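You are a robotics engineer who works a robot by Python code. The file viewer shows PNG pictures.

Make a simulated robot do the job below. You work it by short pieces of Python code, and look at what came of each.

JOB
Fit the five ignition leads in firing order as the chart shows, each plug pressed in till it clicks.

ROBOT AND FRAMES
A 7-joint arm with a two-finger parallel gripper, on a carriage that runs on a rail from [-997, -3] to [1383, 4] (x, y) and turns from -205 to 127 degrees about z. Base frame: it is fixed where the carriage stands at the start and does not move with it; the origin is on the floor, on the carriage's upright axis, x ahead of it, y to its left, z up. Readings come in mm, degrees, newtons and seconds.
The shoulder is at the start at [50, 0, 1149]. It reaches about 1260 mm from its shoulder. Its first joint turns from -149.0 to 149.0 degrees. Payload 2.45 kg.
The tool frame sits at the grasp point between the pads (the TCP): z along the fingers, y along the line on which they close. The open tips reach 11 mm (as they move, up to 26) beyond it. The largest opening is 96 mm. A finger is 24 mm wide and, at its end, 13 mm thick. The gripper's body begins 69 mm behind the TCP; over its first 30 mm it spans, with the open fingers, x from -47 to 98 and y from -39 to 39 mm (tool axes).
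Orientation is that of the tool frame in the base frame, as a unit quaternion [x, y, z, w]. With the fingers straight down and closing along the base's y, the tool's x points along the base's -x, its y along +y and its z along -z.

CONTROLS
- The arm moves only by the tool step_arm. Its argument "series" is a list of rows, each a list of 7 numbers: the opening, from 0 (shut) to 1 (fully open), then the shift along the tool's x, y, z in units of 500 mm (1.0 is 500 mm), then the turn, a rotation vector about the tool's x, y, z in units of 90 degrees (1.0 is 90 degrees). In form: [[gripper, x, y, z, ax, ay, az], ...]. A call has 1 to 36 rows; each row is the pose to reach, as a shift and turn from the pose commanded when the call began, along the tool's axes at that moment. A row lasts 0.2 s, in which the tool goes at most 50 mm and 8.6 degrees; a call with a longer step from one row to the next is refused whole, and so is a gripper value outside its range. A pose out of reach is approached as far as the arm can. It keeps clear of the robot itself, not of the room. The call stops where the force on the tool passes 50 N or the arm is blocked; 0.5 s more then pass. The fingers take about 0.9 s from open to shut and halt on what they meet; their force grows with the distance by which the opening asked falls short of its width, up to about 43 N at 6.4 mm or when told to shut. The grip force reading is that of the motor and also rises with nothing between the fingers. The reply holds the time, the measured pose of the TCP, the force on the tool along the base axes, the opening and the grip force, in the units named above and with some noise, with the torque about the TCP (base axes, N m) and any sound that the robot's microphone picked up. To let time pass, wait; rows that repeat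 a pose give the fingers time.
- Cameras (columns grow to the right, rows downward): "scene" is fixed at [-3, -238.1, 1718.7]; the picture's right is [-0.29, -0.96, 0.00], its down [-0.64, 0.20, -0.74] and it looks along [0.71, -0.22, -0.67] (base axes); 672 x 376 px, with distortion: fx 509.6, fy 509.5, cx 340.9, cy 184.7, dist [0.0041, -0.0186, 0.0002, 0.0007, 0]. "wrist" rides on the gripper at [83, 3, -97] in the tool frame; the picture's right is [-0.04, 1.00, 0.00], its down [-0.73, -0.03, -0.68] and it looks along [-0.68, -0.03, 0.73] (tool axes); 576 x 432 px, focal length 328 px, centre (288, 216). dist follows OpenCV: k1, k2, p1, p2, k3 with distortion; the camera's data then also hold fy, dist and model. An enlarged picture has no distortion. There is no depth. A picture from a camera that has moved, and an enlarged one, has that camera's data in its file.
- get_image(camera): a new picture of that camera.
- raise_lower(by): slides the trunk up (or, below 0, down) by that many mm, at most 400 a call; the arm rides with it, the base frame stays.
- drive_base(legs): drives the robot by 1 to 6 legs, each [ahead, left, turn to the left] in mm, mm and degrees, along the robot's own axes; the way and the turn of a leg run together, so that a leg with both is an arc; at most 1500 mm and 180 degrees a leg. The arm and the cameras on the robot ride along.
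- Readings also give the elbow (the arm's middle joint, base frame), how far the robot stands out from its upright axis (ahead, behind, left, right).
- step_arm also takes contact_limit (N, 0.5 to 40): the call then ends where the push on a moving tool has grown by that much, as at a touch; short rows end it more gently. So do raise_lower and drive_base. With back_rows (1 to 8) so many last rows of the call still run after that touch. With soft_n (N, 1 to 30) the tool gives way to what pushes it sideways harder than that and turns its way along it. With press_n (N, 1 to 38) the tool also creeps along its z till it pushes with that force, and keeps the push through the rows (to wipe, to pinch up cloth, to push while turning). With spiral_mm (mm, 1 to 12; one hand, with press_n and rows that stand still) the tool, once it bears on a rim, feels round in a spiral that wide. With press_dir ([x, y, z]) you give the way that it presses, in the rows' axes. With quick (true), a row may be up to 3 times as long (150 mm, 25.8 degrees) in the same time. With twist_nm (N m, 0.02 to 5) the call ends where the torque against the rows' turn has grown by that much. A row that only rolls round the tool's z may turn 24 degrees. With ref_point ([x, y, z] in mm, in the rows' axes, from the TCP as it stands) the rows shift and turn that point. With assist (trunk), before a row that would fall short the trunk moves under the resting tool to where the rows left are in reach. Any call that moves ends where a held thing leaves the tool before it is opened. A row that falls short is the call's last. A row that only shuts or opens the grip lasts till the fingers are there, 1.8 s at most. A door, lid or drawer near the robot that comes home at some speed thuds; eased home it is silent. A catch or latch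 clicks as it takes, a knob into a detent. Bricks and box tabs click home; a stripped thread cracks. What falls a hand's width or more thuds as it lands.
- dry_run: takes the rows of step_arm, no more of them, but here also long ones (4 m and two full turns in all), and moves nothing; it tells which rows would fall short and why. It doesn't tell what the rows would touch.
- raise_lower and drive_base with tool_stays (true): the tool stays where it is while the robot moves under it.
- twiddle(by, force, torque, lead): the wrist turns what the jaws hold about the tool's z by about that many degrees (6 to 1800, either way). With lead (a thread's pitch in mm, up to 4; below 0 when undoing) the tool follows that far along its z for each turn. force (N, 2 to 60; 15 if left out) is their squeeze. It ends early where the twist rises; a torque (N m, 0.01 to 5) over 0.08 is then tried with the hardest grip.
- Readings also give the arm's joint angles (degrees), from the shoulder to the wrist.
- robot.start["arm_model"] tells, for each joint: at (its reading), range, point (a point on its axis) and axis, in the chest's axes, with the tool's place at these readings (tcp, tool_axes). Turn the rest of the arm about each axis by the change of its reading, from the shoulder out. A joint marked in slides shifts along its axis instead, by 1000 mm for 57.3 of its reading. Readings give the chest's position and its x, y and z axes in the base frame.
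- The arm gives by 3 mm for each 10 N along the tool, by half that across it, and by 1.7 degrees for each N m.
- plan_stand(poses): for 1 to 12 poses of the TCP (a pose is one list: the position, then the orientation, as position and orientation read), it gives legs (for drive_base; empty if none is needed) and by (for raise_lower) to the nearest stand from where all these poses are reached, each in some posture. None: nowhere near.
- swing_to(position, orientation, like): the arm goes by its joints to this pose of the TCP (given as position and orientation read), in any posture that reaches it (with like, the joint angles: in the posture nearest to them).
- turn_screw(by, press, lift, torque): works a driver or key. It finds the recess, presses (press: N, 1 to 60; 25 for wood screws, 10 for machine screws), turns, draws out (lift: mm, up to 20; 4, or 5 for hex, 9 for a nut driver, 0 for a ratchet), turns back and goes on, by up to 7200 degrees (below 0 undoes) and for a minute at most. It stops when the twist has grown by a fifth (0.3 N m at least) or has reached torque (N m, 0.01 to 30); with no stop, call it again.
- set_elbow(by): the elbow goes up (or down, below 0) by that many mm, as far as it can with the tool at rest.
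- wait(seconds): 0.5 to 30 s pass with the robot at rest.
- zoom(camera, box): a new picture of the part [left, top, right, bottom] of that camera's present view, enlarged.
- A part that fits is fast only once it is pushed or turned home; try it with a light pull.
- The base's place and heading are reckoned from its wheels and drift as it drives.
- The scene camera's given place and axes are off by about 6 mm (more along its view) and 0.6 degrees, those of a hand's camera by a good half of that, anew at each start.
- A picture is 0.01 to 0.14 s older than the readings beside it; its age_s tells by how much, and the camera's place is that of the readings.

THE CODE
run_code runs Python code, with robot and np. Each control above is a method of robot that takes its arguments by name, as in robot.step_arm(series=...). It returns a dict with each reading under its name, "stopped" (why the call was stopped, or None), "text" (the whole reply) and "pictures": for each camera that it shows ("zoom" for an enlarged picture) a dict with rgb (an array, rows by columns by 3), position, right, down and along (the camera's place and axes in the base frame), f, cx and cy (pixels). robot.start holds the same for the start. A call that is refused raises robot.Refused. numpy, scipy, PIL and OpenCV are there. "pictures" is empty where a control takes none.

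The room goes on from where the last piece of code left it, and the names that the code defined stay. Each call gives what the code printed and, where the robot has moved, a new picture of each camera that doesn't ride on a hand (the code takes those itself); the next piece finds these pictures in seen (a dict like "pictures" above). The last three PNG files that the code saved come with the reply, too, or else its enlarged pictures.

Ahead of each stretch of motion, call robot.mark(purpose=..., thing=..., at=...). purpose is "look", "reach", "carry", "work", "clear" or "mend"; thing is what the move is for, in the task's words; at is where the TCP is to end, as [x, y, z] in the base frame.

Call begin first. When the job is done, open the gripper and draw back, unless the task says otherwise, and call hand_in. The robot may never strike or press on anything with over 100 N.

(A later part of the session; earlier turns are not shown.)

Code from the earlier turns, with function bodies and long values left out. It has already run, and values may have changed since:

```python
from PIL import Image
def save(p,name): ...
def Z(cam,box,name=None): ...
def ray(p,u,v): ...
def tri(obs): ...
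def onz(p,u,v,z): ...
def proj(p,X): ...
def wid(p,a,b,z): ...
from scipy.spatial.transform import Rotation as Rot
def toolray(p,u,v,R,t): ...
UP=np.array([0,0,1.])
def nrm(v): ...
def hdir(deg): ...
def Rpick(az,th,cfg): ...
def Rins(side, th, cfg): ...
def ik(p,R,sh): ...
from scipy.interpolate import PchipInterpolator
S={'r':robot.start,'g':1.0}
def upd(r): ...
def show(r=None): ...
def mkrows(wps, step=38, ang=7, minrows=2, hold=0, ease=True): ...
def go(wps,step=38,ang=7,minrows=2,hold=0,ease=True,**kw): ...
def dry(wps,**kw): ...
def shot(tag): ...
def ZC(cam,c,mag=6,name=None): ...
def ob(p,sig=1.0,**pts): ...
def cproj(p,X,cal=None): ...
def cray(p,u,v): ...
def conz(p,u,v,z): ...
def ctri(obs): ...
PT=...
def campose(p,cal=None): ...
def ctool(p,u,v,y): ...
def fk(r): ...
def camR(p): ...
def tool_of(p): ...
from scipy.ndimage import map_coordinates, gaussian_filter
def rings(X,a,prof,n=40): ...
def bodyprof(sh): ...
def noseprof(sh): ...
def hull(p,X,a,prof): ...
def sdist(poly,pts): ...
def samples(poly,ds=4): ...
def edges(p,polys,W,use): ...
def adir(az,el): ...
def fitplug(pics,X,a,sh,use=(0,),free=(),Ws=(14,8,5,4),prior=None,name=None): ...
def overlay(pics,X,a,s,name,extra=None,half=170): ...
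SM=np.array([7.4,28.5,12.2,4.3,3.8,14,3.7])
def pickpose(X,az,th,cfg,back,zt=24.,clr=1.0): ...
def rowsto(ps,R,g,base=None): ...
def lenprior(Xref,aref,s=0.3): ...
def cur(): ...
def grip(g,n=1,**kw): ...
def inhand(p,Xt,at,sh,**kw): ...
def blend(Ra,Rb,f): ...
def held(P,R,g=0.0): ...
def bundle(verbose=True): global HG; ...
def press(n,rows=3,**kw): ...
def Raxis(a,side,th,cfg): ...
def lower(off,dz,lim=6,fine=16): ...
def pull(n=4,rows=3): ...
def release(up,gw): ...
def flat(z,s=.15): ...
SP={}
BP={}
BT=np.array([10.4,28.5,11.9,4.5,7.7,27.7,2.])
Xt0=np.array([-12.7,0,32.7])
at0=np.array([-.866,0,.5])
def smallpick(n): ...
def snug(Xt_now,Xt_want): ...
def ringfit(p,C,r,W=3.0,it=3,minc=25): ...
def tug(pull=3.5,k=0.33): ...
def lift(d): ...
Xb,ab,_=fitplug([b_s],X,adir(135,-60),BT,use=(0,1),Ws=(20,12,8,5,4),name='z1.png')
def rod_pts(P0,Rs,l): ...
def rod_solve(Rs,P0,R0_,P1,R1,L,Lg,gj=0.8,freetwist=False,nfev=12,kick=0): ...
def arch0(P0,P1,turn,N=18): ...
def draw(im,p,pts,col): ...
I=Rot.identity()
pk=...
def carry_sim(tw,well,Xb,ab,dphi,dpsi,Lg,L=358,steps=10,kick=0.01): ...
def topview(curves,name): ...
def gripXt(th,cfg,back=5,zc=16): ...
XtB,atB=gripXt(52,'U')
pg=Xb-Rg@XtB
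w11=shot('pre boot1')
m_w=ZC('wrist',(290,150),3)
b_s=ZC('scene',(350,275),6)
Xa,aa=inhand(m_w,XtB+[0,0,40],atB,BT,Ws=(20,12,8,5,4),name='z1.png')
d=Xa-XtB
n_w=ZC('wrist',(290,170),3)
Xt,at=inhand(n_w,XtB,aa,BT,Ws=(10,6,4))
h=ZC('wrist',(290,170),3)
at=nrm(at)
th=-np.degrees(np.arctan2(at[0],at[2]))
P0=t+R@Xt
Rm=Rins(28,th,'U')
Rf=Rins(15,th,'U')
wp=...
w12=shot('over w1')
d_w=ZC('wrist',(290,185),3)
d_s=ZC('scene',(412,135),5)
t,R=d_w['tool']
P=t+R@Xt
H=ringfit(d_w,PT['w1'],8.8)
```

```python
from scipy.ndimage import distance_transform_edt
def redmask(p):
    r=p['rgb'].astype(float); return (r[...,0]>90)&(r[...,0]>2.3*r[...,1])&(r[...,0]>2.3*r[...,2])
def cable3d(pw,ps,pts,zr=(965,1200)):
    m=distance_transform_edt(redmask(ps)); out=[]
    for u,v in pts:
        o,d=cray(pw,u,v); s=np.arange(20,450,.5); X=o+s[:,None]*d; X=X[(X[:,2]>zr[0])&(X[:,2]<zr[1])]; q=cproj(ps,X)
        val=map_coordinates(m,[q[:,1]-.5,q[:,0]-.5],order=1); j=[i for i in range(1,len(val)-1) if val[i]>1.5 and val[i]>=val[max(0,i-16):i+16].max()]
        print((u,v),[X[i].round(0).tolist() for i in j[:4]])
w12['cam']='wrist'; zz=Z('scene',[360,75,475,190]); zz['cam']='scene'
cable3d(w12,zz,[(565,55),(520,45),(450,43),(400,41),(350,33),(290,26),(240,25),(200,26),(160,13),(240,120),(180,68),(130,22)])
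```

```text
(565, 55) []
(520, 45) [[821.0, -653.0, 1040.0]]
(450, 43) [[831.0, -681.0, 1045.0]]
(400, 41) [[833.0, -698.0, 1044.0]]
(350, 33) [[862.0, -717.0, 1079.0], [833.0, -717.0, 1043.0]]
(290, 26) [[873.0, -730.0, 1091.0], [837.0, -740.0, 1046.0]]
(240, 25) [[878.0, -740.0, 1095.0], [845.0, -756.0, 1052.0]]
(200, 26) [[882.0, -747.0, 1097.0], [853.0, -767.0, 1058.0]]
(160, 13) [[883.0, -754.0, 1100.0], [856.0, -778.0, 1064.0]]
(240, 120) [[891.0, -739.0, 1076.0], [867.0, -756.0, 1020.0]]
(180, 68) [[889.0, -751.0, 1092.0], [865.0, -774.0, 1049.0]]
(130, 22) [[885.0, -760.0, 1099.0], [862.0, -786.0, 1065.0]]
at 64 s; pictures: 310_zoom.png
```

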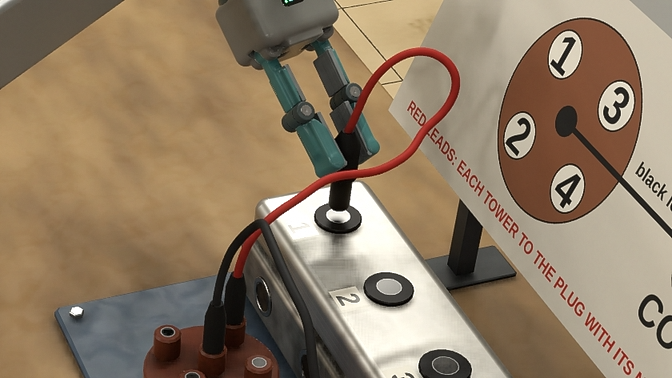

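```python
def tug(d=6.6):
    t,R=cur(); r=upd(robot.step_arm(series=rowsto([t+[0,0,d*.7],t+[0,0,d],t+[0,0,d]],R,0,(t,R)))); show(r); t2,R2=cur(); print('moved',t2-t,'shoulder',t2+R2@Xt); return r
def lower(off,dz,lim=6,ds=None):
    t,R=cur(); ds=ds or list(np.linspace(3,dz,int(np.ceil((dz-3)/2.6))+1))
    ps=[t+[off[0],off[1],-d] for d in ds]
    r=upd(robot.step_arm(series=rowsto(ps,R,0,(t,R)),contact_limit=lim)); show(r); t2,R2=cur(); print('moved',t2-t,'shoulder',t2+R2@Xt); return t[2]-t2[2]
t,R=cur()
robot.mark(purpose='work',thing='red lead 1, boot onto plug 1',at=(t+[-.7,0,-36.5]).tolist())
d=lower([-.7,0],35)
if d>22:
    r=press(22)
    if 'snap' in r['text']: tug()
f_s=ZC('scene',(412,135),5,'z1.png')
```

```text
t: 66.7 | position: [904.9, -723.0, 998.8] | orientation: [-0.119, 0.89, -0.057, -0.437] | force: [0.2, 0.2, -2.0] | moment: [-0.01, 0.03, -0.02] | width: 20.8 | finger_force: 43.0 | joint angles: [51.3, 85.4, 12.0, 12.0, -48.6, -105.5, -71.4] | stopped: stopped in row 13: the force on the tool changed by as much as was asked; the commanded pose now lies on the row's line, as far along as the tool got
   > joints allow a turn about the tool's z of: [240.0, -100.0]
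moved [ -1.21   0.67 -26.82] shoulder [ 891.6  -726.52  970.24]
t: 67.6 | position: [905.9, -724.3, 992.3] | orientation: [-0.119, 0.89, -0.06, -0.436] | force: [-0.8, 0.9, 9.3] | moment: [-0.03, 0.2, 0.01] | width: 20.8 | finger_force: 43.0 | joint angles: [51.3, 84.9, 12.0, 12.0, -48.6, -105.2, -70.8] | stopped: None
   > mean force: [-0.93, 0.25, 6.92]
   > joints allow a turn about the tool's z of: [240.0, -100.0]
moved [ 0.89 -0.83 -6.96] shoulder [ 892.52 -727.5   963.29]
at 68 s; pictures: scene, z1.png
```

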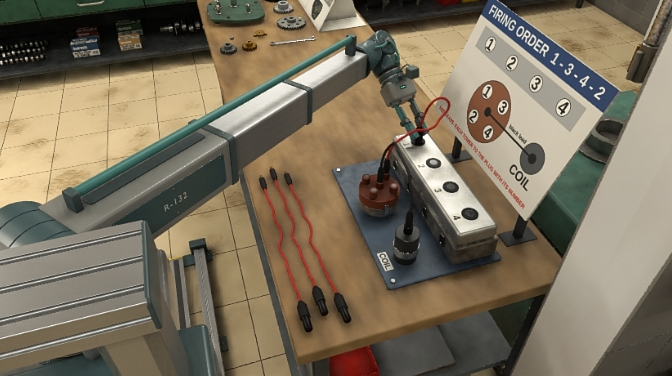

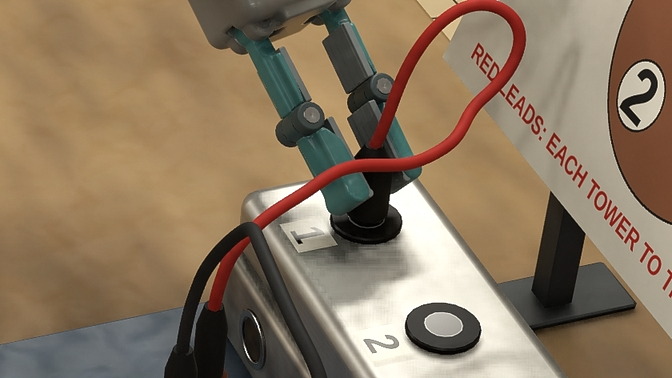

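```python
r=press(22,rows=4)
f_s=ZC('scene',(418,138),8,'z1.png')
```

```text
t: 68.6 | position: [905.0, -724.4, 989.1] | orientation: [-0.118, 0.89, -0.06, -0.437] | force: [-1.5, -1.0, 17.9] | moment: [0.0, 0.26, 0.0] | width: 20.8 | finger_force: 42.9 | joint angles: [51.3, 84.6, 12.0, 12.0, -48.7, -105.0, -70.5] | stopped: None
   > mean force: [-1.62, -0.5, 11.32]
   > joints allow a turn about the tool's z of: [240.0, -100.0]
   > heard: snap
moved [-1.21 -0.64 -3.43] shoulder [ 891.27 -728.17  959.88]
at 69 s; pictures: scene, z1.png
```

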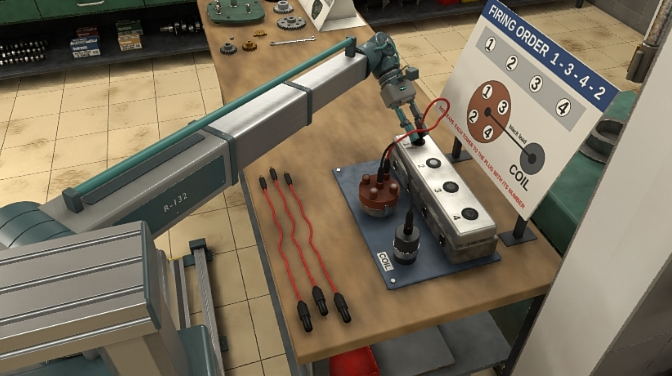

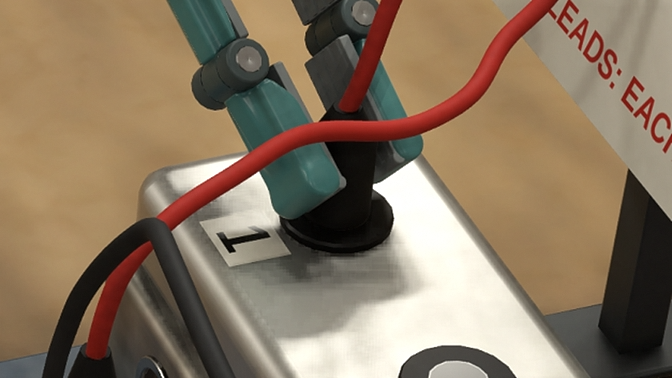

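```python
r=tug(7.1)
f_s=ZC('scene',(418,138),8,'z1.png')
s2=ZC('scene',(285,185),6)
for n in ('L3','L2','L1'): X,a,_=fitplug([s2],*SP[n],SM,prior=flat(867.6),Ws=(8,5,4))
```

```text
t: 69.3 | position: [904.9, -724.5, 989.2] | orientation: [-0.119, 0.89, -0.059, -0.436] | force: [-2.0, 0.5, 4.4] | moment: [0.01, 0.23, 0.0] | width: 20.8 | finger_force: 42.7 | joint angles: [51.3, 84.7, 12.0, 12.0, -48.5, -105.1, -70.6] | stopped: None
   > joints allow a turn about the tool's z of: [240.0, -100.0]
moved [0.06 0.48 0.07] shoulder [ 891.39 -727.6   959.91]
fit [ 969.61 -404.25  867.6 ] az 1.7 el 0.0  med res 0.01 44
fit [ 998.79 -372.71  867.6 ] az 1.0 el 0.0  med res 0.03 42
fit [ 973.36 -340.56  867.6 ] az 0.3 el 0.0  med res 0.01 43
at 69 s; pictures: scene, z1.png
```

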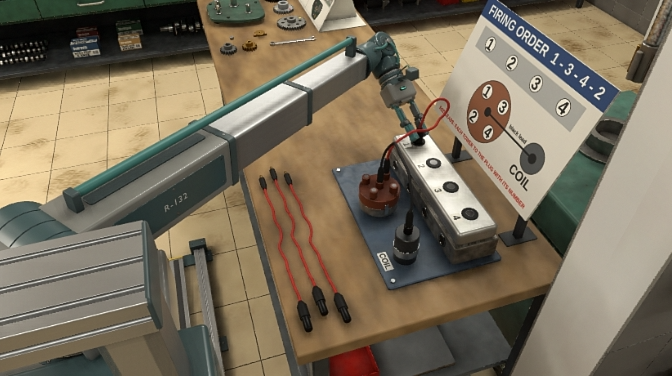

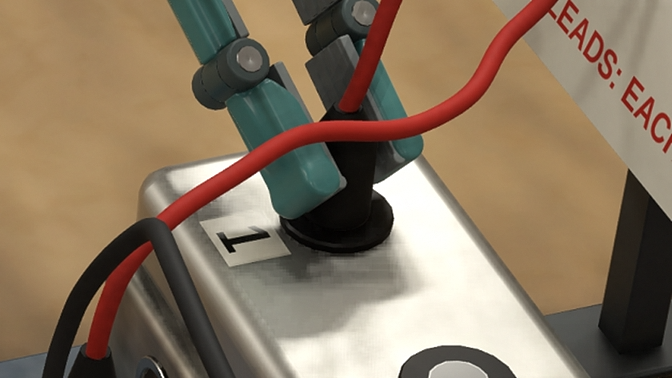

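```python
r=lift(2.5)
t,R=cur(); z_ok=(t+R@Xt)[2]
if z_ok<961.5 and r['force'][2]<0:
    robot.mark(purpose='clear',thing='red lead 1, boot',at=(t-40*R[:,2]).tolist())
    release(-0.8,33)
    pg,Rg=smallpick('L3'); t,R=cur(); g=23.5/96
    robot.mark(purpose='reach',thing='red lead 2, small plug',at=pg.tolist())
    wp=[(t-38*R[:,2],R,33/96),(np.array([975,-620,1020.]),blend(R,Rg,.25),30/96),(np.array([955,-450,965.]),blend(R,Rg,.85),g),(pg+[-3,-2,36],Rg,g),(pg+[0,0,16],Rg,g)]
    dry(wp); go(wp,step=36,hold=1)
    w13=shot('L3'); save(w13,'w.png'); n_w=ZC('wrist',(290,150),3)
    Xa,aa=inhand(n_w,Xt0+Rg.T@[0,0,-16],at0,SM,Ws=(20,10,6,4),name='z1.png'); print(Rg@(Xa-Xt0))
    s_a=ZC('scene',(410,150),3,'z2.png')
```

```text
t: 70.0 | position: [904.8, -724.6, 989.2] | orientation: [-0.119, 0.891, -0.058, -0.434] | force: [-2.8, 0.4, -0.2] | moment: [0.01, 0.13, -0.01] | width: 20.8 | finger_force: 42.4 | joint angles: [51.4, 84.8, 12.0, 12.0, -48.3, -105.0, -70.7] | stopped: None
   > joints allow a turn about the tool's z of: [240.0, -100.0]
moved [ 0.14 -0.29 -0.12] shoulder [ 891.65 -727.84  959.73]
t: 70.7 | position: [905.8, -724.8, 990.7] | orientation: [-0.12, 0.891, -0.058, -0.434] | force: [-0.5, 0.0, 0.0] | moment: [-0.01, -0.01, 0.01] | width: 33.3 | finger_force: 0.0 | joint angles: [51.3, 84.8, 12.0, 12.0, -48.3, -105.1, -70.7] | stopped: None
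   > joints allow a turn about the tool's z of: [240.0, -100.0]
every row is in reach
t: 74.5 | position: [943.8, -404.4, 906.4] | orientation: [-0.016, 0.965, 0.006, 0.262] | force: [-0.1, -0.1, -0.7] | moment: [-0.01, -0.03, 0.0] | width: 23.5 | finger_force: 0.1 | joint angles: [52.8, 77.9, 2.0, 2.0, 27.7, -62.3, -64.0] | stopped: None
   > joints allow a turn about the tool's z of: [230.0, -100.0]
fit [ 969.41 -404.79  867.85] az 1.9 el -0.2  med res 0.02 93
in tool [-2.94 -2.16 45.59] [-0.86  0.    0.51] theta -59.5 lateral 0.0
[ -1.93  -2.23 -16.05]
at 74 s; pictures: scene, w.png, z1.png, z2.png
```

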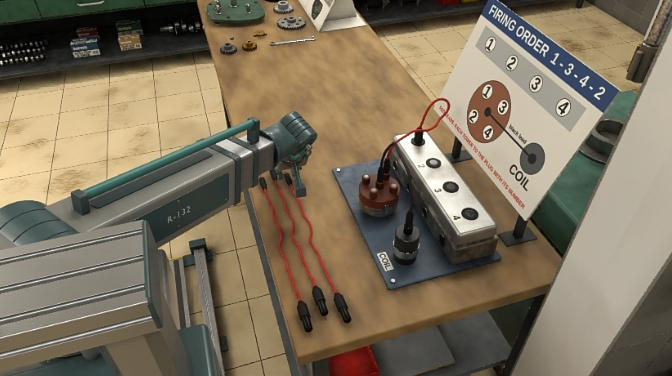

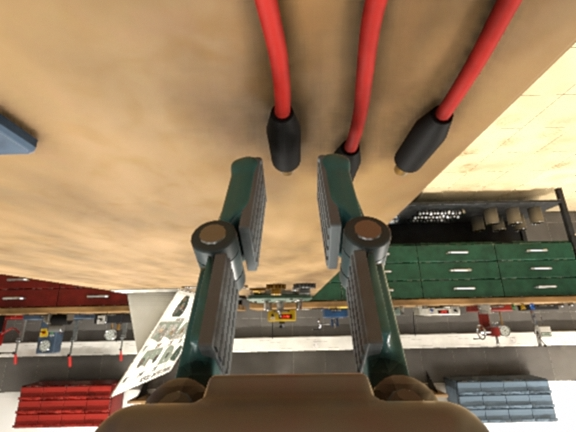

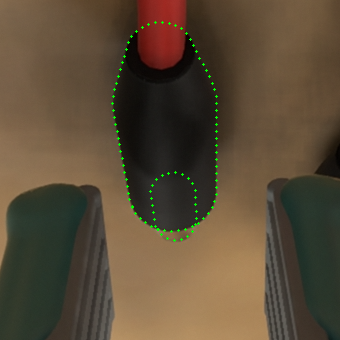

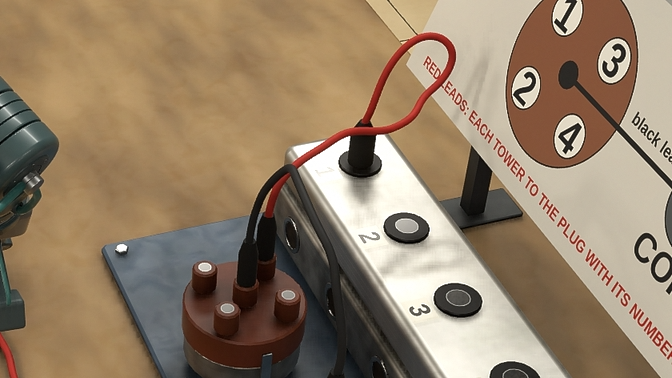

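```python
def downgrip(d):
    t,R=cur(); ps=[t+d*[1,1,.3],t+d*[1,1,.75],t+d]
    rows=rowsto(ps,R,S['g'],(t,R))+rowsto([t+d],R,0,(t,R))
    r=upd(robot.step_arm(series=rows)); S['g']=0; show(r)
t,R=cur(); downgrip(R@(Xa-Xt0)+[0,0,-.3])
h=ZC('wrist',(290,170),3); Xt=Xt0.copy(); at=at0.copy()
t,R=tool_of(h); overlay([h],t+R@Xt,R@at,SM,'z1.png')
Rf=Rins(35,60,'U'); t,R=cur(); P0=t+R@Xt
wp=[held(P0+[-5,-5,42],blend(R,Rf,.12)),held([900,-480,965],blend(R,Rf,.55)),held(PT['C']+[22,16,27],blend(R,Rf,.95)),held(PT['C']+[0,0,22],Rf)]
dry(wp)
```

```text
t: 76.1 | position: [942.8, -406.7, 887.9] | orientation: [-0.016, 0.966, 0.005, 0.26] | force: [-0.3, -0.6, 0.6] | moment: [-0.03, -0.03, 0.05] | width: 13.9 | finger_force: 43.4 | joint angles: [53.0, 76.2, 2.1, 2.1, 28.1, -60.9, -65.2] | stopped: None
   > joints allow a turn about the tool's z of: [230.0, -100.0]
every row is in reach
at 76 s; pictures: scene, z1.png
```

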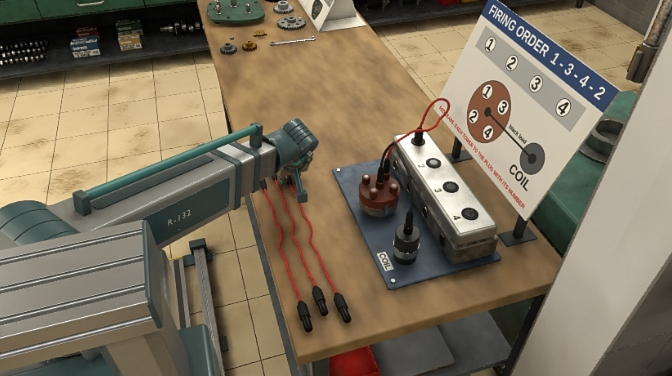

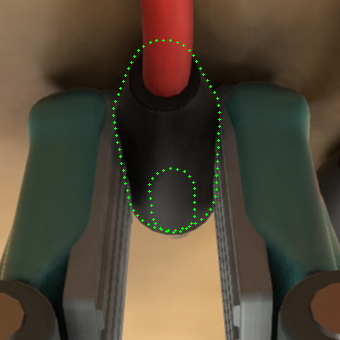

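```python
def reseat(p,Xt,at,sh,half=32):
    t,R=tool_of(p); X0=t+R@Xt; a0=R@at; u0=cproj(p,X0)[0]; view=nrm(X0-campose(p)[0])
    p['mask']=lambda q:np.abs(q[:,0]-u0)<half
    X,a,_=fitplug([p],X0,a0,sh,Ws=(9,6,4),prior=lambda X,a:[(X-X0)@view/.03,(X-X0)@R[:,1]/.03,*((a-a0)/.001)])
    print('reseat',R.T@(X-t)); return R.T@(X-t)
Xt=reseat(h,Xt,at,SM)
wp=[held(P0+[-5,-5,42],blend(R,Rf,.12)),held([900,-480,965],blend(R,Rf,.55)),held(PT['C']+[22,16,27],blend(R,Rf,.95)),held(PT['C']+[0,0,22],Rf)]
robot.mark(purpose='carry',thing='red lead 2, small plug to tower 2',at=wp[-1][0].tolist())
go(wp,step=30,ang=6.5,hold=1)
w14=shot('overC'); save(w14,'w.png'); d_w=ZC('wrist',(290,185),3); d_s=ZC('scene',(372,172),6)
d_w['tool']=tool_of(d_w); t,R=d_w['tool']
overlay([d_w,d_s],t+R@Xt,R@at,SM,'z1.png',extra=[PT['C']])
P=t+R@Xt; H=ringfit(d_w,PT['C'],4.8); print('shoulder',P,R@at,'off',H-P)
```

```text
fit [ 969.42 -405.81  869.29] az 2.0 el 0.1  med res 0.49 17
reseat [-13.29   0.01  32.24]
t: 80.1 | position: [830.0, -549.9, 1001.4] | orientation: [-0.26, 0.828, -0.148, -0.475] | force: [0.0, -0.1, -0.9] | moment: [-0.02, -0.05, 0.0] | width: 13.9 | finger_force: 42.8 | joint angles: [44.0, 81.9, 5.4, 5.4, -58.2, -95.6, -77.3] | stopped: None
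   > joints allow a turn about the tool's z of: [250.0, -90.0]
ring [ 812.78 -562.74  952.74] n 46 r 4.80 res 0.05
shoulder [ 811.34 -561.07  975.31] [ 0.    0.01 -1.  ] off [  1.44  -1.67 -22.57]
at 80 s; pictures: scene, w.png, z1.png
```

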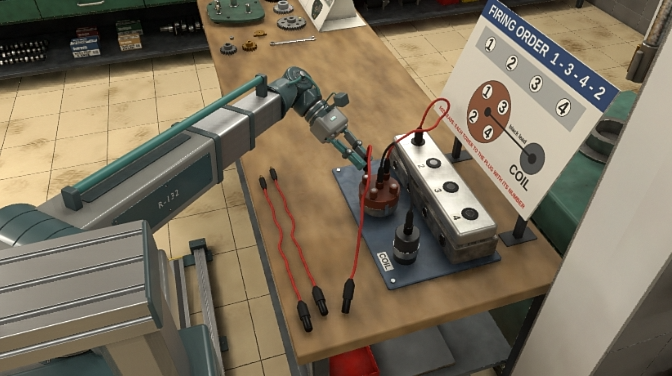

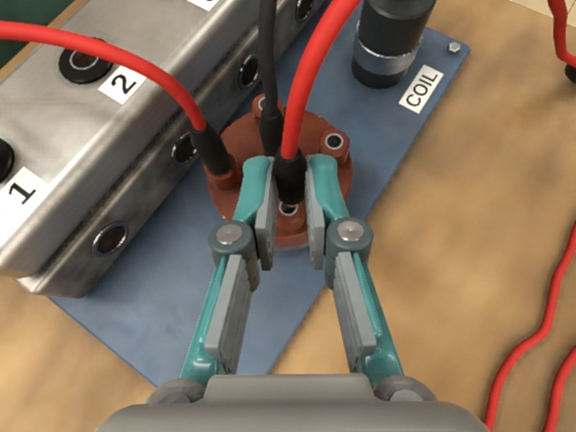

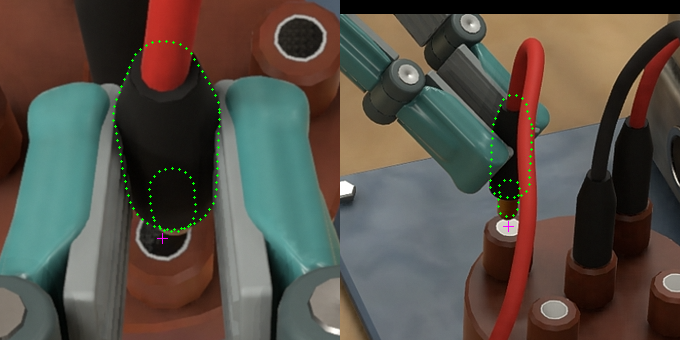

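```python
def seat(off,dz,mind,rows=3,d0=6.6):
    d=lower(off,dz)
    if d<mind: print('stopped early'); return False
    r=press(22,rows=rows)
    if 'snap' not in r['text']: print('no snap'); return False
    r=tug(d0)
    if r['force'][2]>-2: r=lift(min(3.5,(r['force'][2]+4)*.33))
    return True
t,R=cur()
robot.mark(purpose='work',thing='red lead 2, small plug into tower 2',at=(t+[1.4,-1.7,-22.5]).tolist())
ok=seat([1.4,-1.7],21,13)
f_s=ZC('scene',(372,172),6,'z1.png'); b_s=ZC('scene',(345,295),6)
X=conz(b_s,352,205,880); 
Xb,ab,_=fitplug([b_s],X,adir(150,-45),BT,use=(0,1),Ws=(30,20,12,8,5,4),name='z2.png')
```

```text
t: 81.9 | position: [830.9, -550.7, 991.0] | orientation: [-0.261, 0.828, -0.148, -0.473] | force: [-0.8, -0.8, -0.4] | moment: [0.03, -0.01, 0.01] | width: 13.9 | finger_force: 43.2 | joint angles: [44.1, 81.0, 5.5, 5.5, -58.1, -95.1, -76.6] | stopped: stopped in row 6: the force on the tool changed by as much as was asked; the commanded pose now lies on the row's line, as far along as the tool got
   > joints allow a turn about the tool's z of: [240.0, -90.0]
moved [  1.02  -1.68 -10.68] shoulder [ 813.2  -563.24  963.59]
stopped early
fit [ 553.75 -432.75  879.99] az 148.4 el -39.5  med res 0.02 124
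at 82 s; pictures: scene, z1.png, z2.png
```

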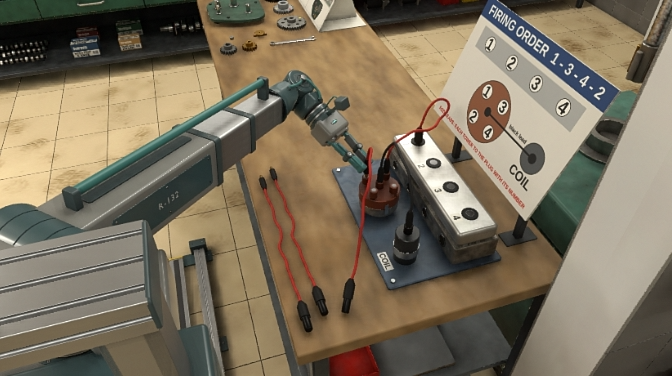

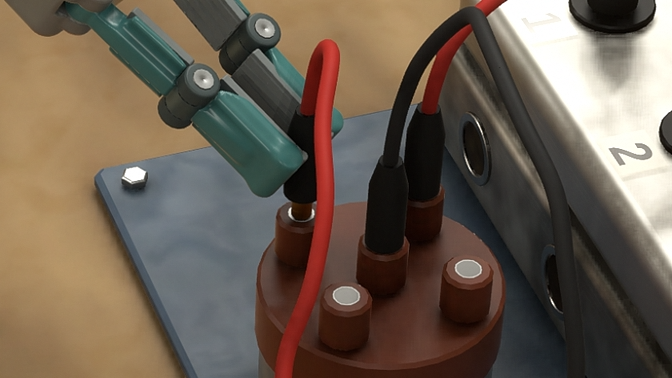

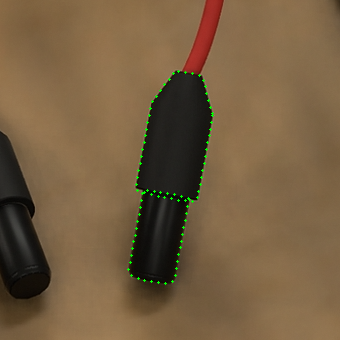

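```python
d_w=ZC('wrist',(290,185),3); d_w['tool']=tool_of(d_w); t,R=d_w['tool']
Xn=reseat(d_w,Xt,at,SM); P=t+R@Xt
overlay([d_w],P,R@at,SM,'z1.png',extra=[PT['C']])
qa=ZC('wrist',(340,130),5); 
Ha=ringfit(qa,PT['A'],4.8); print('A',Ha-PT['A'],'shoulder',P,'off by A',PT['C']+(Ha-PT['A'])-P)
try: H=ringfit(d_w,PT['C'],4.8); print('off',H-P)
except Exception as e: print(e)
z=ZC('scene',(366,178),20,'z2.png')
```

```text
fit [ 812.47 -563.95  964.19] az 54.9 el -89.7  med res 0.16 18
reseat [-13.29   0.17  32.24]
ring [ 763.21 -563.96  952.76] n 72 r 4.85 res 0.05
A [-1.19 -1.19  0.  ] shoulder [ 812.57 -564.08  964.2 ] off by A [ -0.19   0.39 -11.46]
ring [ 812.64 -563.85  952.74] n 28 r 4.80 res 0.04
off [  0.07   0.23 -11.46]
at 82 s; pictures: z1.png, z2.png
```

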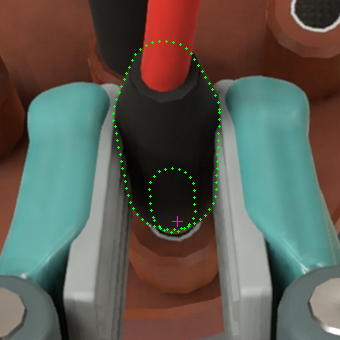

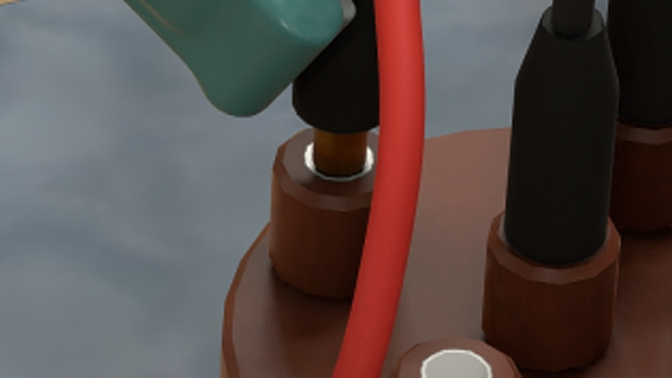

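```python
ok=seat([.1,.3],10,4)
f_s=ZC('scene',(372,172),6,'z1.png')
```

```text
t: 83.5 | position: [831.4, -550.9, 984.1] | orientation: [-0.259, 0.826, -0.151, -0.477] | force: [0.3, -0.2, -1.2] | moment: [0.01, -0.07, -0.01] | width: 13.9 | finger_force: 43.5 | joint angles: [44.0, 80.3, 5.5, 5.5, -58.4, -94.8, -75.7] | stopped: stopped in row 4: the force on the tool changed by as much as was asked; the commanded pose now lies on the row's line, as far along as the tool got
   > joints allow a turn about the tool's z of: [240.0, -90.0]
moved [ 0.53  0.7  -6.59] shoulder [ 813.61 -562.79  957.18]
t: 84.3 | position: [832.2, -549.9, 979.8] | orientation: [-0.258, 0.825, -0.153, -0.48] | force: [1.8, 1.9, 11.0] | moment: [-0.04, 0.18, -0.03] | width: 13.9 | finger_force: 43.6 | joint angles: [43.9, 79.7, 5.6, 5.6, -58.9, -94.7, -75.1] | stopped: None
   > mean force: [1.44, 1.41, 6.72]
   > joints allow a turn about the tool's z of: [240.0, -90.0]
   > heard: snap
moved [ 0.46  0.22 -5.26] shoulder [ 813.93 -562.75  952.09]
t: 84.9 | position: [832.0, -550.3, 980.1] | orientation: [-0.259, 0.827, -0.149, -0.476] | force: [-0.1, 2.8, -4.0] | moment: [0.14, -0.05, -0.06] | width: 13.9 | finger_force: 42.9 | joint angles: [44.0, 80.0, 5.6, 5.6, -58.2, -94.7, -75.5] | stopped: None
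   > joints allow a turn about the tool's z of: [240.0, -90.0]
moved [-0.24 -0.29  0.98] shoulder [ 813.84 -562.7   952.83]
at 85 s; pictures: scene, z1.png
```

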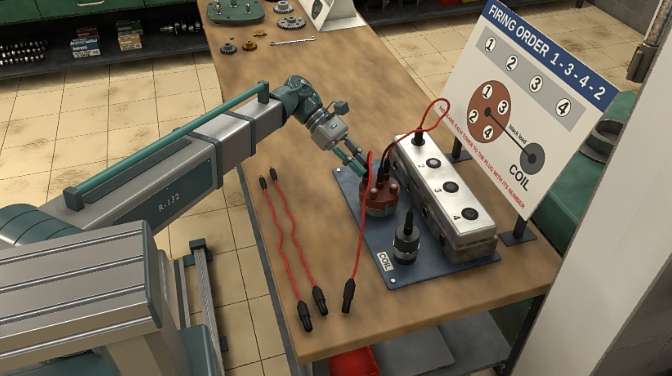

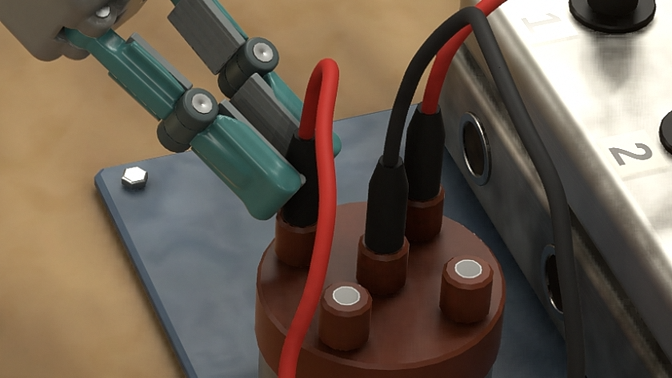

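```python
def boxd(Q,lo,hi): d=np.maximum(np.maximum(np.array(lo)-Q,Q-np.array(hi)),0); return np.linalg.norm(d,axis=1)
SH=np.array([518,1,1203.])
def hand_dist(p,R,g,X):
    Q=(X-p)@R; w=g*96/2; out={}
    out['fing']=np.minimum.reduce([boxd(Q*[1,s,1],[-12,w,-20],[12,w+13,25]) for s in(1,-1)])
    out['link']=np.minimum.reduce([boxd(Q*[1,s,1],[-14,w,-70],[14,max(w+21,30),-13]) for s in(1,-1)])
    out['body']=boxd(Q,[-47,-39,-160],[42,39,-69]); out['cam']=np.minimum(boxd(Q,[68,-13,-125],[100,19,-84]),boxd(Q,[40,-6,-140],[85,12,-100]))
    W=p-216.6*R[:,2]; d=W-SH; s=np.clip((X-SH)@d/(d@d),0,1); out['arm']=np.linalg.norm(X-SH-s[:,None]*d,axis=1)-58
    return out
def dens(p,ds=4):
    p=np.array(p,float); s=np.r_[0,np.cumsum(np.linalg.norm(np.diff(p,axis=0),axis=1))]; u=np.arange(0,s[-1],ds); return PchipInterpolator(s,p)(u)
def plugpts(n,h=41): return PT[n]+np.outer(np.arange(-15 if n[0]!='w' else 0,h,4),UP)
def path_poses(wps,**kw):
    t,R=cur(); return [(t+R@np.array(r[1:4])*500,R@Rot.from_rotvec(np.array(r[4:])*np.pi/2).as_matrix(),r[0]) for r in mkrows(wps,**kw)]
def check(poses,obst,thr=12):
    worst={}
    for i,(p,R,g) in enumerate(poses):
        for n,(X,rad) in obst.items():
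            for k,d in hand_dist(p,R,g,X).items():
                m=d.min()-rad
                if m<worst.get((n,k),(1e9,))[0]: worst[(n,k)]=(round(float(m),1),i)
    print('rows',len(poses),{k:v for k,v in worst.items() if v[0]<thr})
    L=[ik(p,R,SH) for p,R,g in poses]; print('minL',min(l['L'] for l in L),'maxpitch',max(l['pitch'] for l in L),'minpitch',min(l['pitch'] for l in L))
def freecable(tw,Xb,ab,L=358,Lg=90):
    P0=PT[tw]+[0,0,40.7];P1=Xb-ab*40.4; Rs,R1=arch0(P0,P1,np.arccos(ab[2])); Rs,p=rod_solve(Rs,P0,I,P1,R1,L,Lg,nfev=20); return Rs,R1,p
arch1=dens([[814,-612,993],[815,-625,1025],[821,-653,1038],[831,-681,1036],[833,-717,1030],[845,-756,1035],[860,-800,1060],[880,-790,1085],[890,-745,1055],[892,-727,1001]])
gx,gy=np.meshgrid(np.arange(585,935,6),np.arange(-775,-680,6)); cover=np.c_[gx.ravel(),gy.ravel(),np.full(gx.size,958)]
OB={'K':(dens(pk),4),'cen':(plugpts('cen'),7.5),'coil':(plugpts('coil'),8),'D':(plugpts('D'),7.5),'C':(plugpts('C'),7.5),'arch1':(arch1,4),'w1':(plugpts('w1'),10.5),'cover':(cover,0),'coilbody':(PT['coil']+np.outer(np.arange(-100,-40,4),UP),29),'cap':(PT['cen']+np.outer(np.arange(-90,-60,4),UP),48)}
b_s=ZC('scene',(345,295),6); Xb,ab,_=fitplug([b_s],Xb,ab,BT,use=(0,1),Ws=(8,5,4))
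Rs2,R12,c2=freecable('C',Xb,ab)
zz=Z('scene',[300,90,500,320]); zz['cam']='scene'; im=zz['rgb'].copy(); draw(im,zz,c2,(0,255,0)); draw(im,zz,arch1[::4],(0,255,255)); Image.fromarray(im).save('z1.png')
th=42; XtB,atB=gripXt(th,'D'); 
for side in (148,160,170):
    Rg=Raxis(ab,side,th,'D'); pg=Xb-Rg@XtB; print(side,pg,Rg[:,2],Rg[:,1],ik(pg,Rg,SH),ik(pg-45*Rg[:,2],Rg,SH))
Rg=Raxis(ab,165,th,'D'); pg=Xb-Rg@XtB; t,R=cur(); g=38/96
wp=[(t-32*R[:,2],R,26/96),(np.array([810,-470,1010.]),blend(R,Rg,.2),30/96),(np.array([690,-435,1020.]),blend(R,Rg,.6),g),(pg-85*Rg[:,2]+[15,5,0],blend(R,Rg,.95),g),(pg-45*Rg[:,2],Rg,g)]
S['g']=26/96; check(path_poses(wp,step=32),{**OB,'lead2':(dens(c2),4)},25); dry(wp); S['g']=0
```

```text
fit [ 553.2  -432.79  880.51] az 147.8 el -38.9  med res 0.02 124
148 [ 568.29 -442.38  908.69] [-0.13  0.09 -0.99] [0.53 0.85 0.  ] {'L': 476, 'az': -80, 'el': -10, 'pitch': 87, 'roll': -7, 'r7': -132} {'L': 475, 'az': -80, 'el': -4, 'pitch': 92, 'roll': -7, 'r7': -132}
160 [ 566.78 -445.47  908.24] [-0.04  0.28 -0.96] [0.33 0.91 0.25] {'L': 518, 'az': -84, 'el': -10, 'pitch': 97, 'roll': 0, 'r7': -115} {'L': 525, 'az': -84, 'el': -5, 'pitch': 102, 'roll': 0, 'r7': -115}
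170 [ 566.14 -447.84  907.34] [ 0.    0.43 -0.9 ] [0.16 0.89 0.42] {'L': 553, 'az': -85, 'el': -10, 'pitch': 105, 'roll': 2, 'r7': -104} {'L': 566, 'az': -85, 'el': -6, 'pitch': 109, 'roll': 2, 'r7': -104}
rows 16 {('C', 'fing'): (4.0, 0), ('lead2', 'fing'): (7.7, 10), ('lead2', 'link'): (11.1, 10), ('lead2', 'body'): (16.4, 10)}
minL 524 maxpitch 108 minpitch 96
every row is in reach
at 85 s; pictures: scene, z1.png
```

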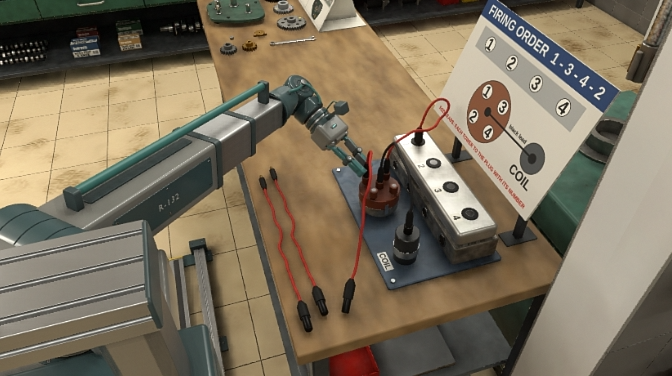

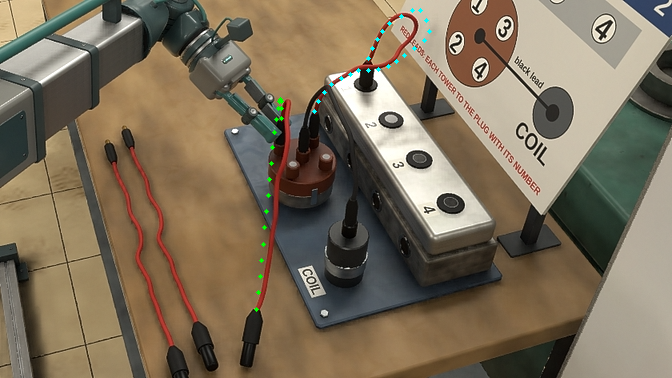

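```python
def sim_carry(tw,Rs,R1,poses,Xt,at,Rstart,obst,L=358,Lg=90,every=2,verbose=True):
    P0=PT[tw]+[0,0,40.7]; out=[]; mins={}
    for i,(p,R,g) in enumerate(poses):
        if i%every and i!=len(poses)-1: continue
        P1=p+R@(Xt-at*40.4); Rr=Rot.from_matrix(R@Rstart.T)*R1
        Rs,c=rod_solve(Rs,P0,I,P1,Rr,L,Lg,nfev=8 if i<len(poses)-1 else 40); out.append(c); cd=dens(c)
        plug=p+R@Xt+np.outer(np.arange(-40,29,4),R@at)
        for n,(X,rad) in obst.items():
            if n==tw: continue
            for k,Y,rr in (('cable',cd,4),('plug',plug,10)):
                m=np.linalg.norm(Y[:,None]-X[None],axis=2).min()-rad-rr
                if m<mins.get((n,k),(1e9,))[0]: mins[(n,k)]=(round(float(m),1),i)
        for k,d in hand_dist(p,R,g,cd[:-8]).items():
            m=d.min()-4
            if m<mins.get(('own',k),(1e9,))[0]: mins[('own',k)]=(round(float(m),1),i)
    print({k:v for k,v in mins.items() if v[0]<12},'max chord',max(np.linalg.norm(c[-1]-c[0]) for c in out).round(0)); return Rs,out
Rg=Raxis(ab,154,th,'D'); pg=Xb-Rg@XtB; Xt,at=XtB.copy(),atB.copy()
def poses_from(start,wps,**kw):
    global cur
    c0=cur; cur=lambda:start
    try: return path_poses(wps,**kw)
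    finally: cur=c0
Rf=Rins(178,th,'D')
wpc=[held(Xb+[25,-25,70],blend(Rg,Rf,.15)),held([612,-520,1070],blend(Rg,Rf,.5)),held([630,-590,1108],blend(Rg,Rf,.8)),held([700,-685,1075],Rf),held(PT['w2']+[-22,2,44],Rf),held(PT['w2']+[0,0,35],Rf)]
ps=poses_from((pg,Rg),wpc,step=32); check(ps,OB,20)
ps2=ps+[(ps[-1][0]+[0,0,-35],Rf,0)]
Rs_,cs=sim_carry('C',Rs2,R12,[(p,R,.22) for p,R,g in ps2],Xt,at,Rg,OB)
topview([(pk,(0,0,0)),(arch1,(255,0,0))]+[(c,(0,180,0)) for c in cs[:-1]]+[(cs[-1],(0,0,255))],'z1.png')
```

```text
rows 20 {('arch1', 'fing'): (15.4, 19)}
minL 496 maxpitch 102 minpitch 81
{('K', 'plug'): (7.7, 10), ('cover', 'plug'): (-7.2, 20)} max chord 267.0
at 85 s; pictures: z1.png
```

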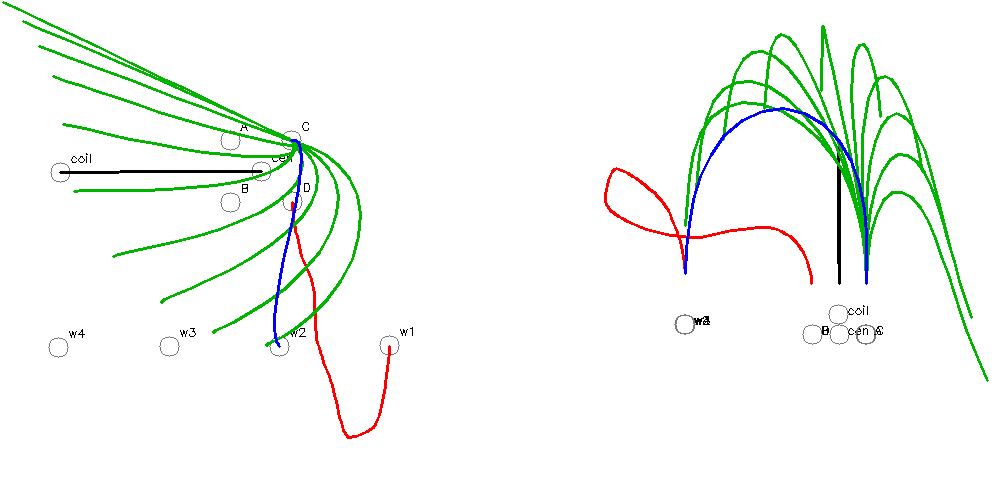

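```python
t,R=cur()
robot.mark(purpose='clear',thing='red lead 2, small plug',at=(t-35*R[:,2]).tolist())
release(-0.9,26)
t,R=cur(); g=38/96
wp=[(t-32*R[:,2],R,26/96),(np.array([810,-465,1010.]),blend(R,Rg,.2),30/96),(np.array([690,-425,1030.]),blend(R,Rg,.55),g),(pg-88*Rg[:,2]+[10,6,0],blend(R,Rg,.92),g),(pg-45*Rg[:,2],Rg,g)]
check(path_poses(wp,step=32),{**OB,'lead2':(dens(c2),4)},25); dry(wp)
robot.mark(purpose='reach',thing='red lead 2, plug boot',at=pg.tolist())
go(wp,step=32,hold=1)
w15=shot('pre boot2'); save(w15,'w.png'); m_w=ZC('wrist',(290,130),2.5)
Xa,aa=inhand(m_w,XtB+[0,0,45],atB,BT,use=(0,1),Ws=(20,12,8,5,4),name='z1.png')
```

```text
t: 85.8 | position: [830.4, -551.5, 981.3] | orientation: [-0.259, 0.828, -0.149, -0.475] | force: [-0.1, 0.5, -0.8] | moment: [0.01, -0.01, 0.0] | width: 25.7 | finger_force: 0.0 | joint angles: [44.2, 80.1, 5.6, 5.6, -58.1, -94.6, -75.7] | stopped: None
   > joints allow a turn about the tool's z of: [240.0, -90.0]
rows 16 {('C', 'fing'): (2.6, 0), ('lead2', 'fing'): (8.9, 0)}
minL 493 maxpitch 106 minpitch 96
every row is in reach
t: 89.5 | position: [570.9, -451.2, 951.9] | orientation: [0.218, 0.971, 0.079, -0.06] | force: [0.7, -0.4, -0.8] | moment: [0.0, 0.02, -0.02] | width: 38.2 | finger_force: 0.0 | joint angles: [82.1, 85.6, 1.1, 1.1, -3.2, -96.6, -56.5] | stopped: None
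   > joints allow a turn about the tool's z of: [220.0, -110.0]
fit [ 553.54 -433.57  882.76] az 148.1 el -36.2  med res 0.05 185
in tool [14.03  0.03 74.66] [0.7  0.01 0.71] theta 44.4 lateral 0.4
at 90 s; pictures: scene, w.png, z1.png
```

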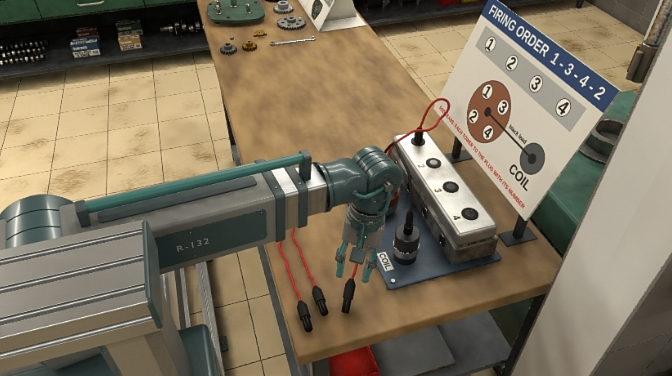

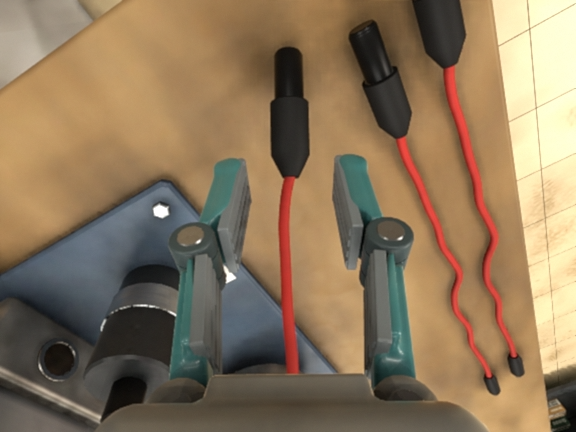

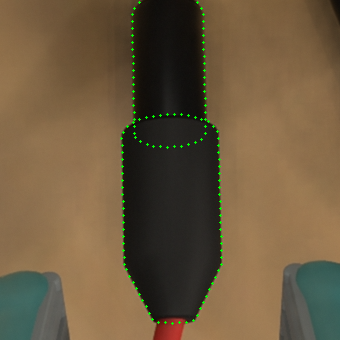

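```python
m_w=ZC('wrist',(290,112),2.8); b_s=ZC('scene',(345,295),6)
t,R=tool_of(m_w)
X1,a1,BT2=fitplug([m_w,b_s],t+R@Xa,R@aa,BT,use=(0,1),free=(0,1,2,3,4,5,6),Ws=(8,5,4),name='z1.png'); print(R.T@(X1-t),np.degrees(np.arctan2(*(R.T@a1)[[0,2]])))
Xs,as_,_=fitplug([b_s],X1,a1,BT2,use=(0,1),Ws=(5,4))
Xa,aa=inhand(m_w,Xa,aa,BT2,use=(0,1),Ws=(5,4))
X1,a1,s=fitplug([m_w],t+R@Xa,as_,BT2,use=(0,1),free=(0,1,2,3,4,5,6),Ws=(5,4),prior=lambda X,a:[(X[2]-Xs[2])/.02,*((a-as_)/.001)]); print(R.T@(X1-t))
```

```text
fit [ 554.63 -433.52  878.41] az 148.4 el -33.8 [10.66 29.22 11.19  5.09  7.8  28.24  2.94] med res 0.44 334
[12.4  -0.01 78.84] 46.89823970024979
fit [ 561.65 -435.7   867.81] az 149.4 el -27.5  med res 0.29 122
fit [ 554.51 -433.54  878.77] az 148.4 el -34.1  med res 0.13 208
in tool [12.56 -0.03 78.5 ] [0.73 0.01 0.69] theta 46.5 lateral 0.4
fit [ 557.25 -433.47  867.81] az 149.5 el -27.5 [11.38 31.15 12.21  5.22  8.18 29.05  4.41] med res 0.35 214
[ 8.44 -0.19 89.01]
at 90 s; pictures: z1.png
```

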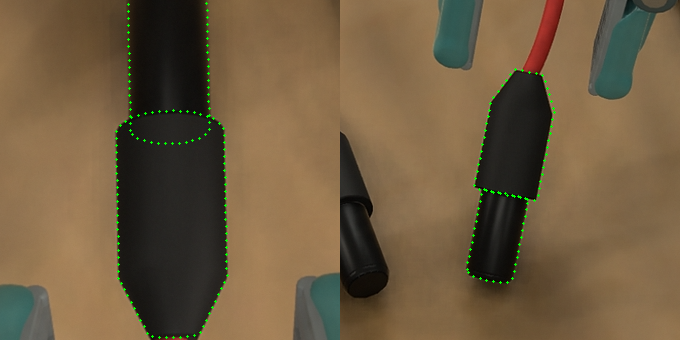

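```python
f_w=ZC('wrist',(382,80),3.2); t,R=tool_of(f_w)
Xf,af,BT2=fitplug([f_w],*BP['L2'],BT,use=(0,1),free=(1,2,3,4,5,6),Ws=(14,8,5,4),name='z1.png',prior=lambda X,a:[a[2]/.0005])
Xf,af,BT3=fitplug([f_w],Xf,af,BT2,use=(0,1),free=(1,2,3,4,5,6),Ws=(5,4))
Xa,aa=inhand(m_w,Xa,aa,BT2,use=(0,1),Ws=(8,5,4),name='z2.png')
X1,a1,s=fitplug([m_w],t+R@Xa,R@aa,BT2,use=(0,1),free=(1,2,3,4,5,6),Ws=(5,4))
Xs,as_,_=fitplug([b_s],X1,a1,BT2,use=(0,1),Ws=(5,4),prior=lambda X,a:[(X[2]-882)/.05])
```

```text
fit [ 568.95 -382.33  871.86] az -179.1 el -0.0 [10.4  28.4  11.91  4.44  7.69 27.98  2.58] med res 0.06 228
fit [ 569.04 -382.07  870.88] az -179.9 el -3.4 [10.4  28.14 11.7   4.28  7.76 27.95  3.09] med res 0.09 228
fit [ 553.49 -433.59  883.1 ] az 148.1 el -36.1  med res 0.02 205
in tool [14.12  0.03 74.32] [0.7  0.01 0.71] theta 44.6 lateral 0.4
fit [ 553.68 -433.58  882.33] az 147.8 el -37.4 [10.4  28.71 12.03  4.44  7.68 28.4   2.6 ] med res 0.05 203
fit [ 552.3 -432.5  882. ] az 148.4 el -34.5  med res 0.09 125
at 90 s; pictures: z1.png, z2.png
```

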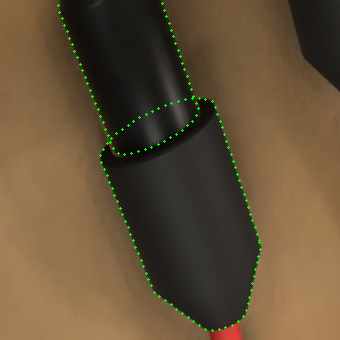

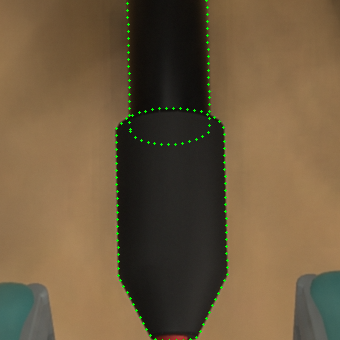

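```python
BT=np.array([10.4,28.4,11.9,4.45,7.7,28.0,2.6])
XtB,atB=gripXt(44.5,'D'); print(XtB)
t,R=cur(); d=Xa-XtB
go([(t+R@d,R,38/96)],step=16)
n_w=ZC('wrist',(290,130),2.2)
Xt,at=inhand(n_w,XtB,aa,BT,use=(0,1),Ws=(14,10,6,4))
if np.linalg.norm(Xt-XtB)<3.5: grip(0.0)
h=ZC('wrist',(290,130),2.2); Image.fromarray(np.hstack([n_w['rgb'],h['rgb']])).save('z1.png')
Xt2,at2=inhand(h,Xt,at,BT,use=(0,1),Ws=(5,4))
```

```text
[13.9   0.   30.14]
t: 91.0 | position: [568.3, -443.9, 909.0] | orientation: [0.218, 0.971, 0.08, -0.061] | force: [0.2, 0.0, -0.4] | moment: [0.0, 0.01, -0.03] | width: 38.2 | finger_force: 0.1 | joint angles: [82.5, 80.5, 1.0, 1.0, -3.3, -91.4, -56.5] | stopped: None
   > joints allow a turn about the tool's z of: [220.0, -110.0]
fit [ 552.14 -433.03  881.88] az 148.2 el -36.0  med res 0.01 178
in tool [13.59  0.18 29.79] [0.7  0.01 0.71] theta 44.7 lateral 0.4
t: 92.0 | position: [568.3, -443.9, 908.9] | orientation: [0.218, 0.971, 0.08, -0.061] | force: [0.4, 0.1, -0.8] | moment: [0.02, -0.01, 0.04] | width: 20.4 | finger_force: 42.4 | joint angles: [82.5, 80.5, 1.0, 1.0, -3.3, -91.4, -56.5] | stopped: None
   > mean force: [-0.05, 0.02, -0.05]
   > joints allow a turn about the tool's z of: [220.0, -110.0]
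fit [ 552.85 -433.18  880.21] az 148.9 el -33.7  med res 0.61 176
in tool [12.7   0.19 31.16] [0.73 0.   0.68] theta 47.1 lateral 0.3
at 92 s; pictures: scene, z1.png
```

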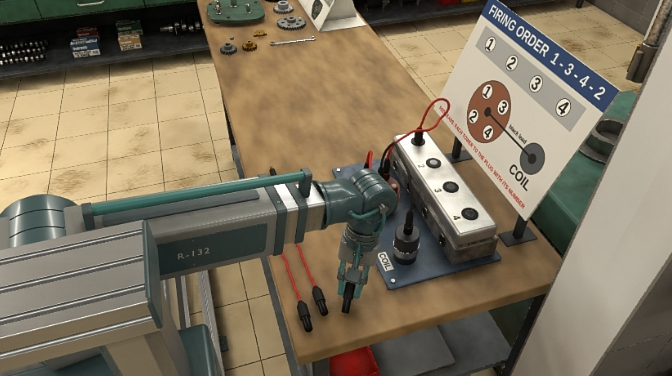

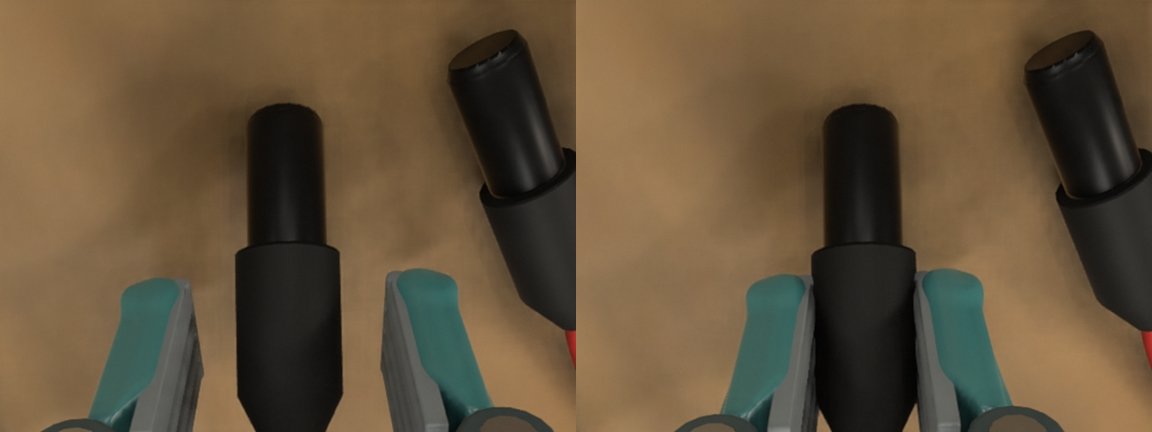

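```python
Xt[1]=0.1; at[1]=0; at=nrm(at); th=np.degrees(np.arctan2(at[0],at[2]))
t,Rg=cur(); P0=t+Rg@Xt; Rf=Rins(178,th,'D')
wp=[held(P0+[22,-25,72],blend(Rg,Rf,.15)),held([605,-520,1078],blend(Rg,Rf,.5)),held([620,-592,1118],blend(Rg,Rf,.8)),held([695,-688,1080],Rf),held(PT['w2']+[-22,2,45],Rf),held(PT['w2']+[0,0,36],Rf)]
ps=path_poses(wp,step=32); check(ps,OB,20); dry(wp)
robot.mark(purpose='carry',thing='red lead 2, boot to plug 2',at=wp[-1][0].tolist())
go(wp,step=32,ang=6.5,hold=1)
w16=shot('over w2'); save(w16,'w.png'); d_w=ZC('wrist',(290,110),2.2); d_s=ZC('scene',(428,150),5)
d_w['tool']=tool_of(d_w); t,R=d_w['tool']
overlay([d_w,d_s],t+R@Xt,R@at,BT,'z1.png',extra=[PT['w2']],half=215); save(d_w,'z2.png')
```

```text
rows 20 {('arch1', 'fing'): (14.6, 19)}
minL 495 maxpitch 102 minpitch 81
every row is in reach
t: 96.6 | position: [792.0, -727.4, 1027.8] | orientation: [0.015, 0.925, -0.007, 0.38] | force: [-0.2, -0.4, 0.7] | moment: [0.0, -0.01, 0.0] | width: 20.4 | finger_force: 42.9 | joint angles: [80.8, 88.4, 7.9, 7.9, 44.3, -80.9, -83.0] | stopped: None
   > joints allow a turn about the tool's z of: [250.0, -90.0]
at 97 s; pictures: scene, w.png, z1.png, z2.png
```

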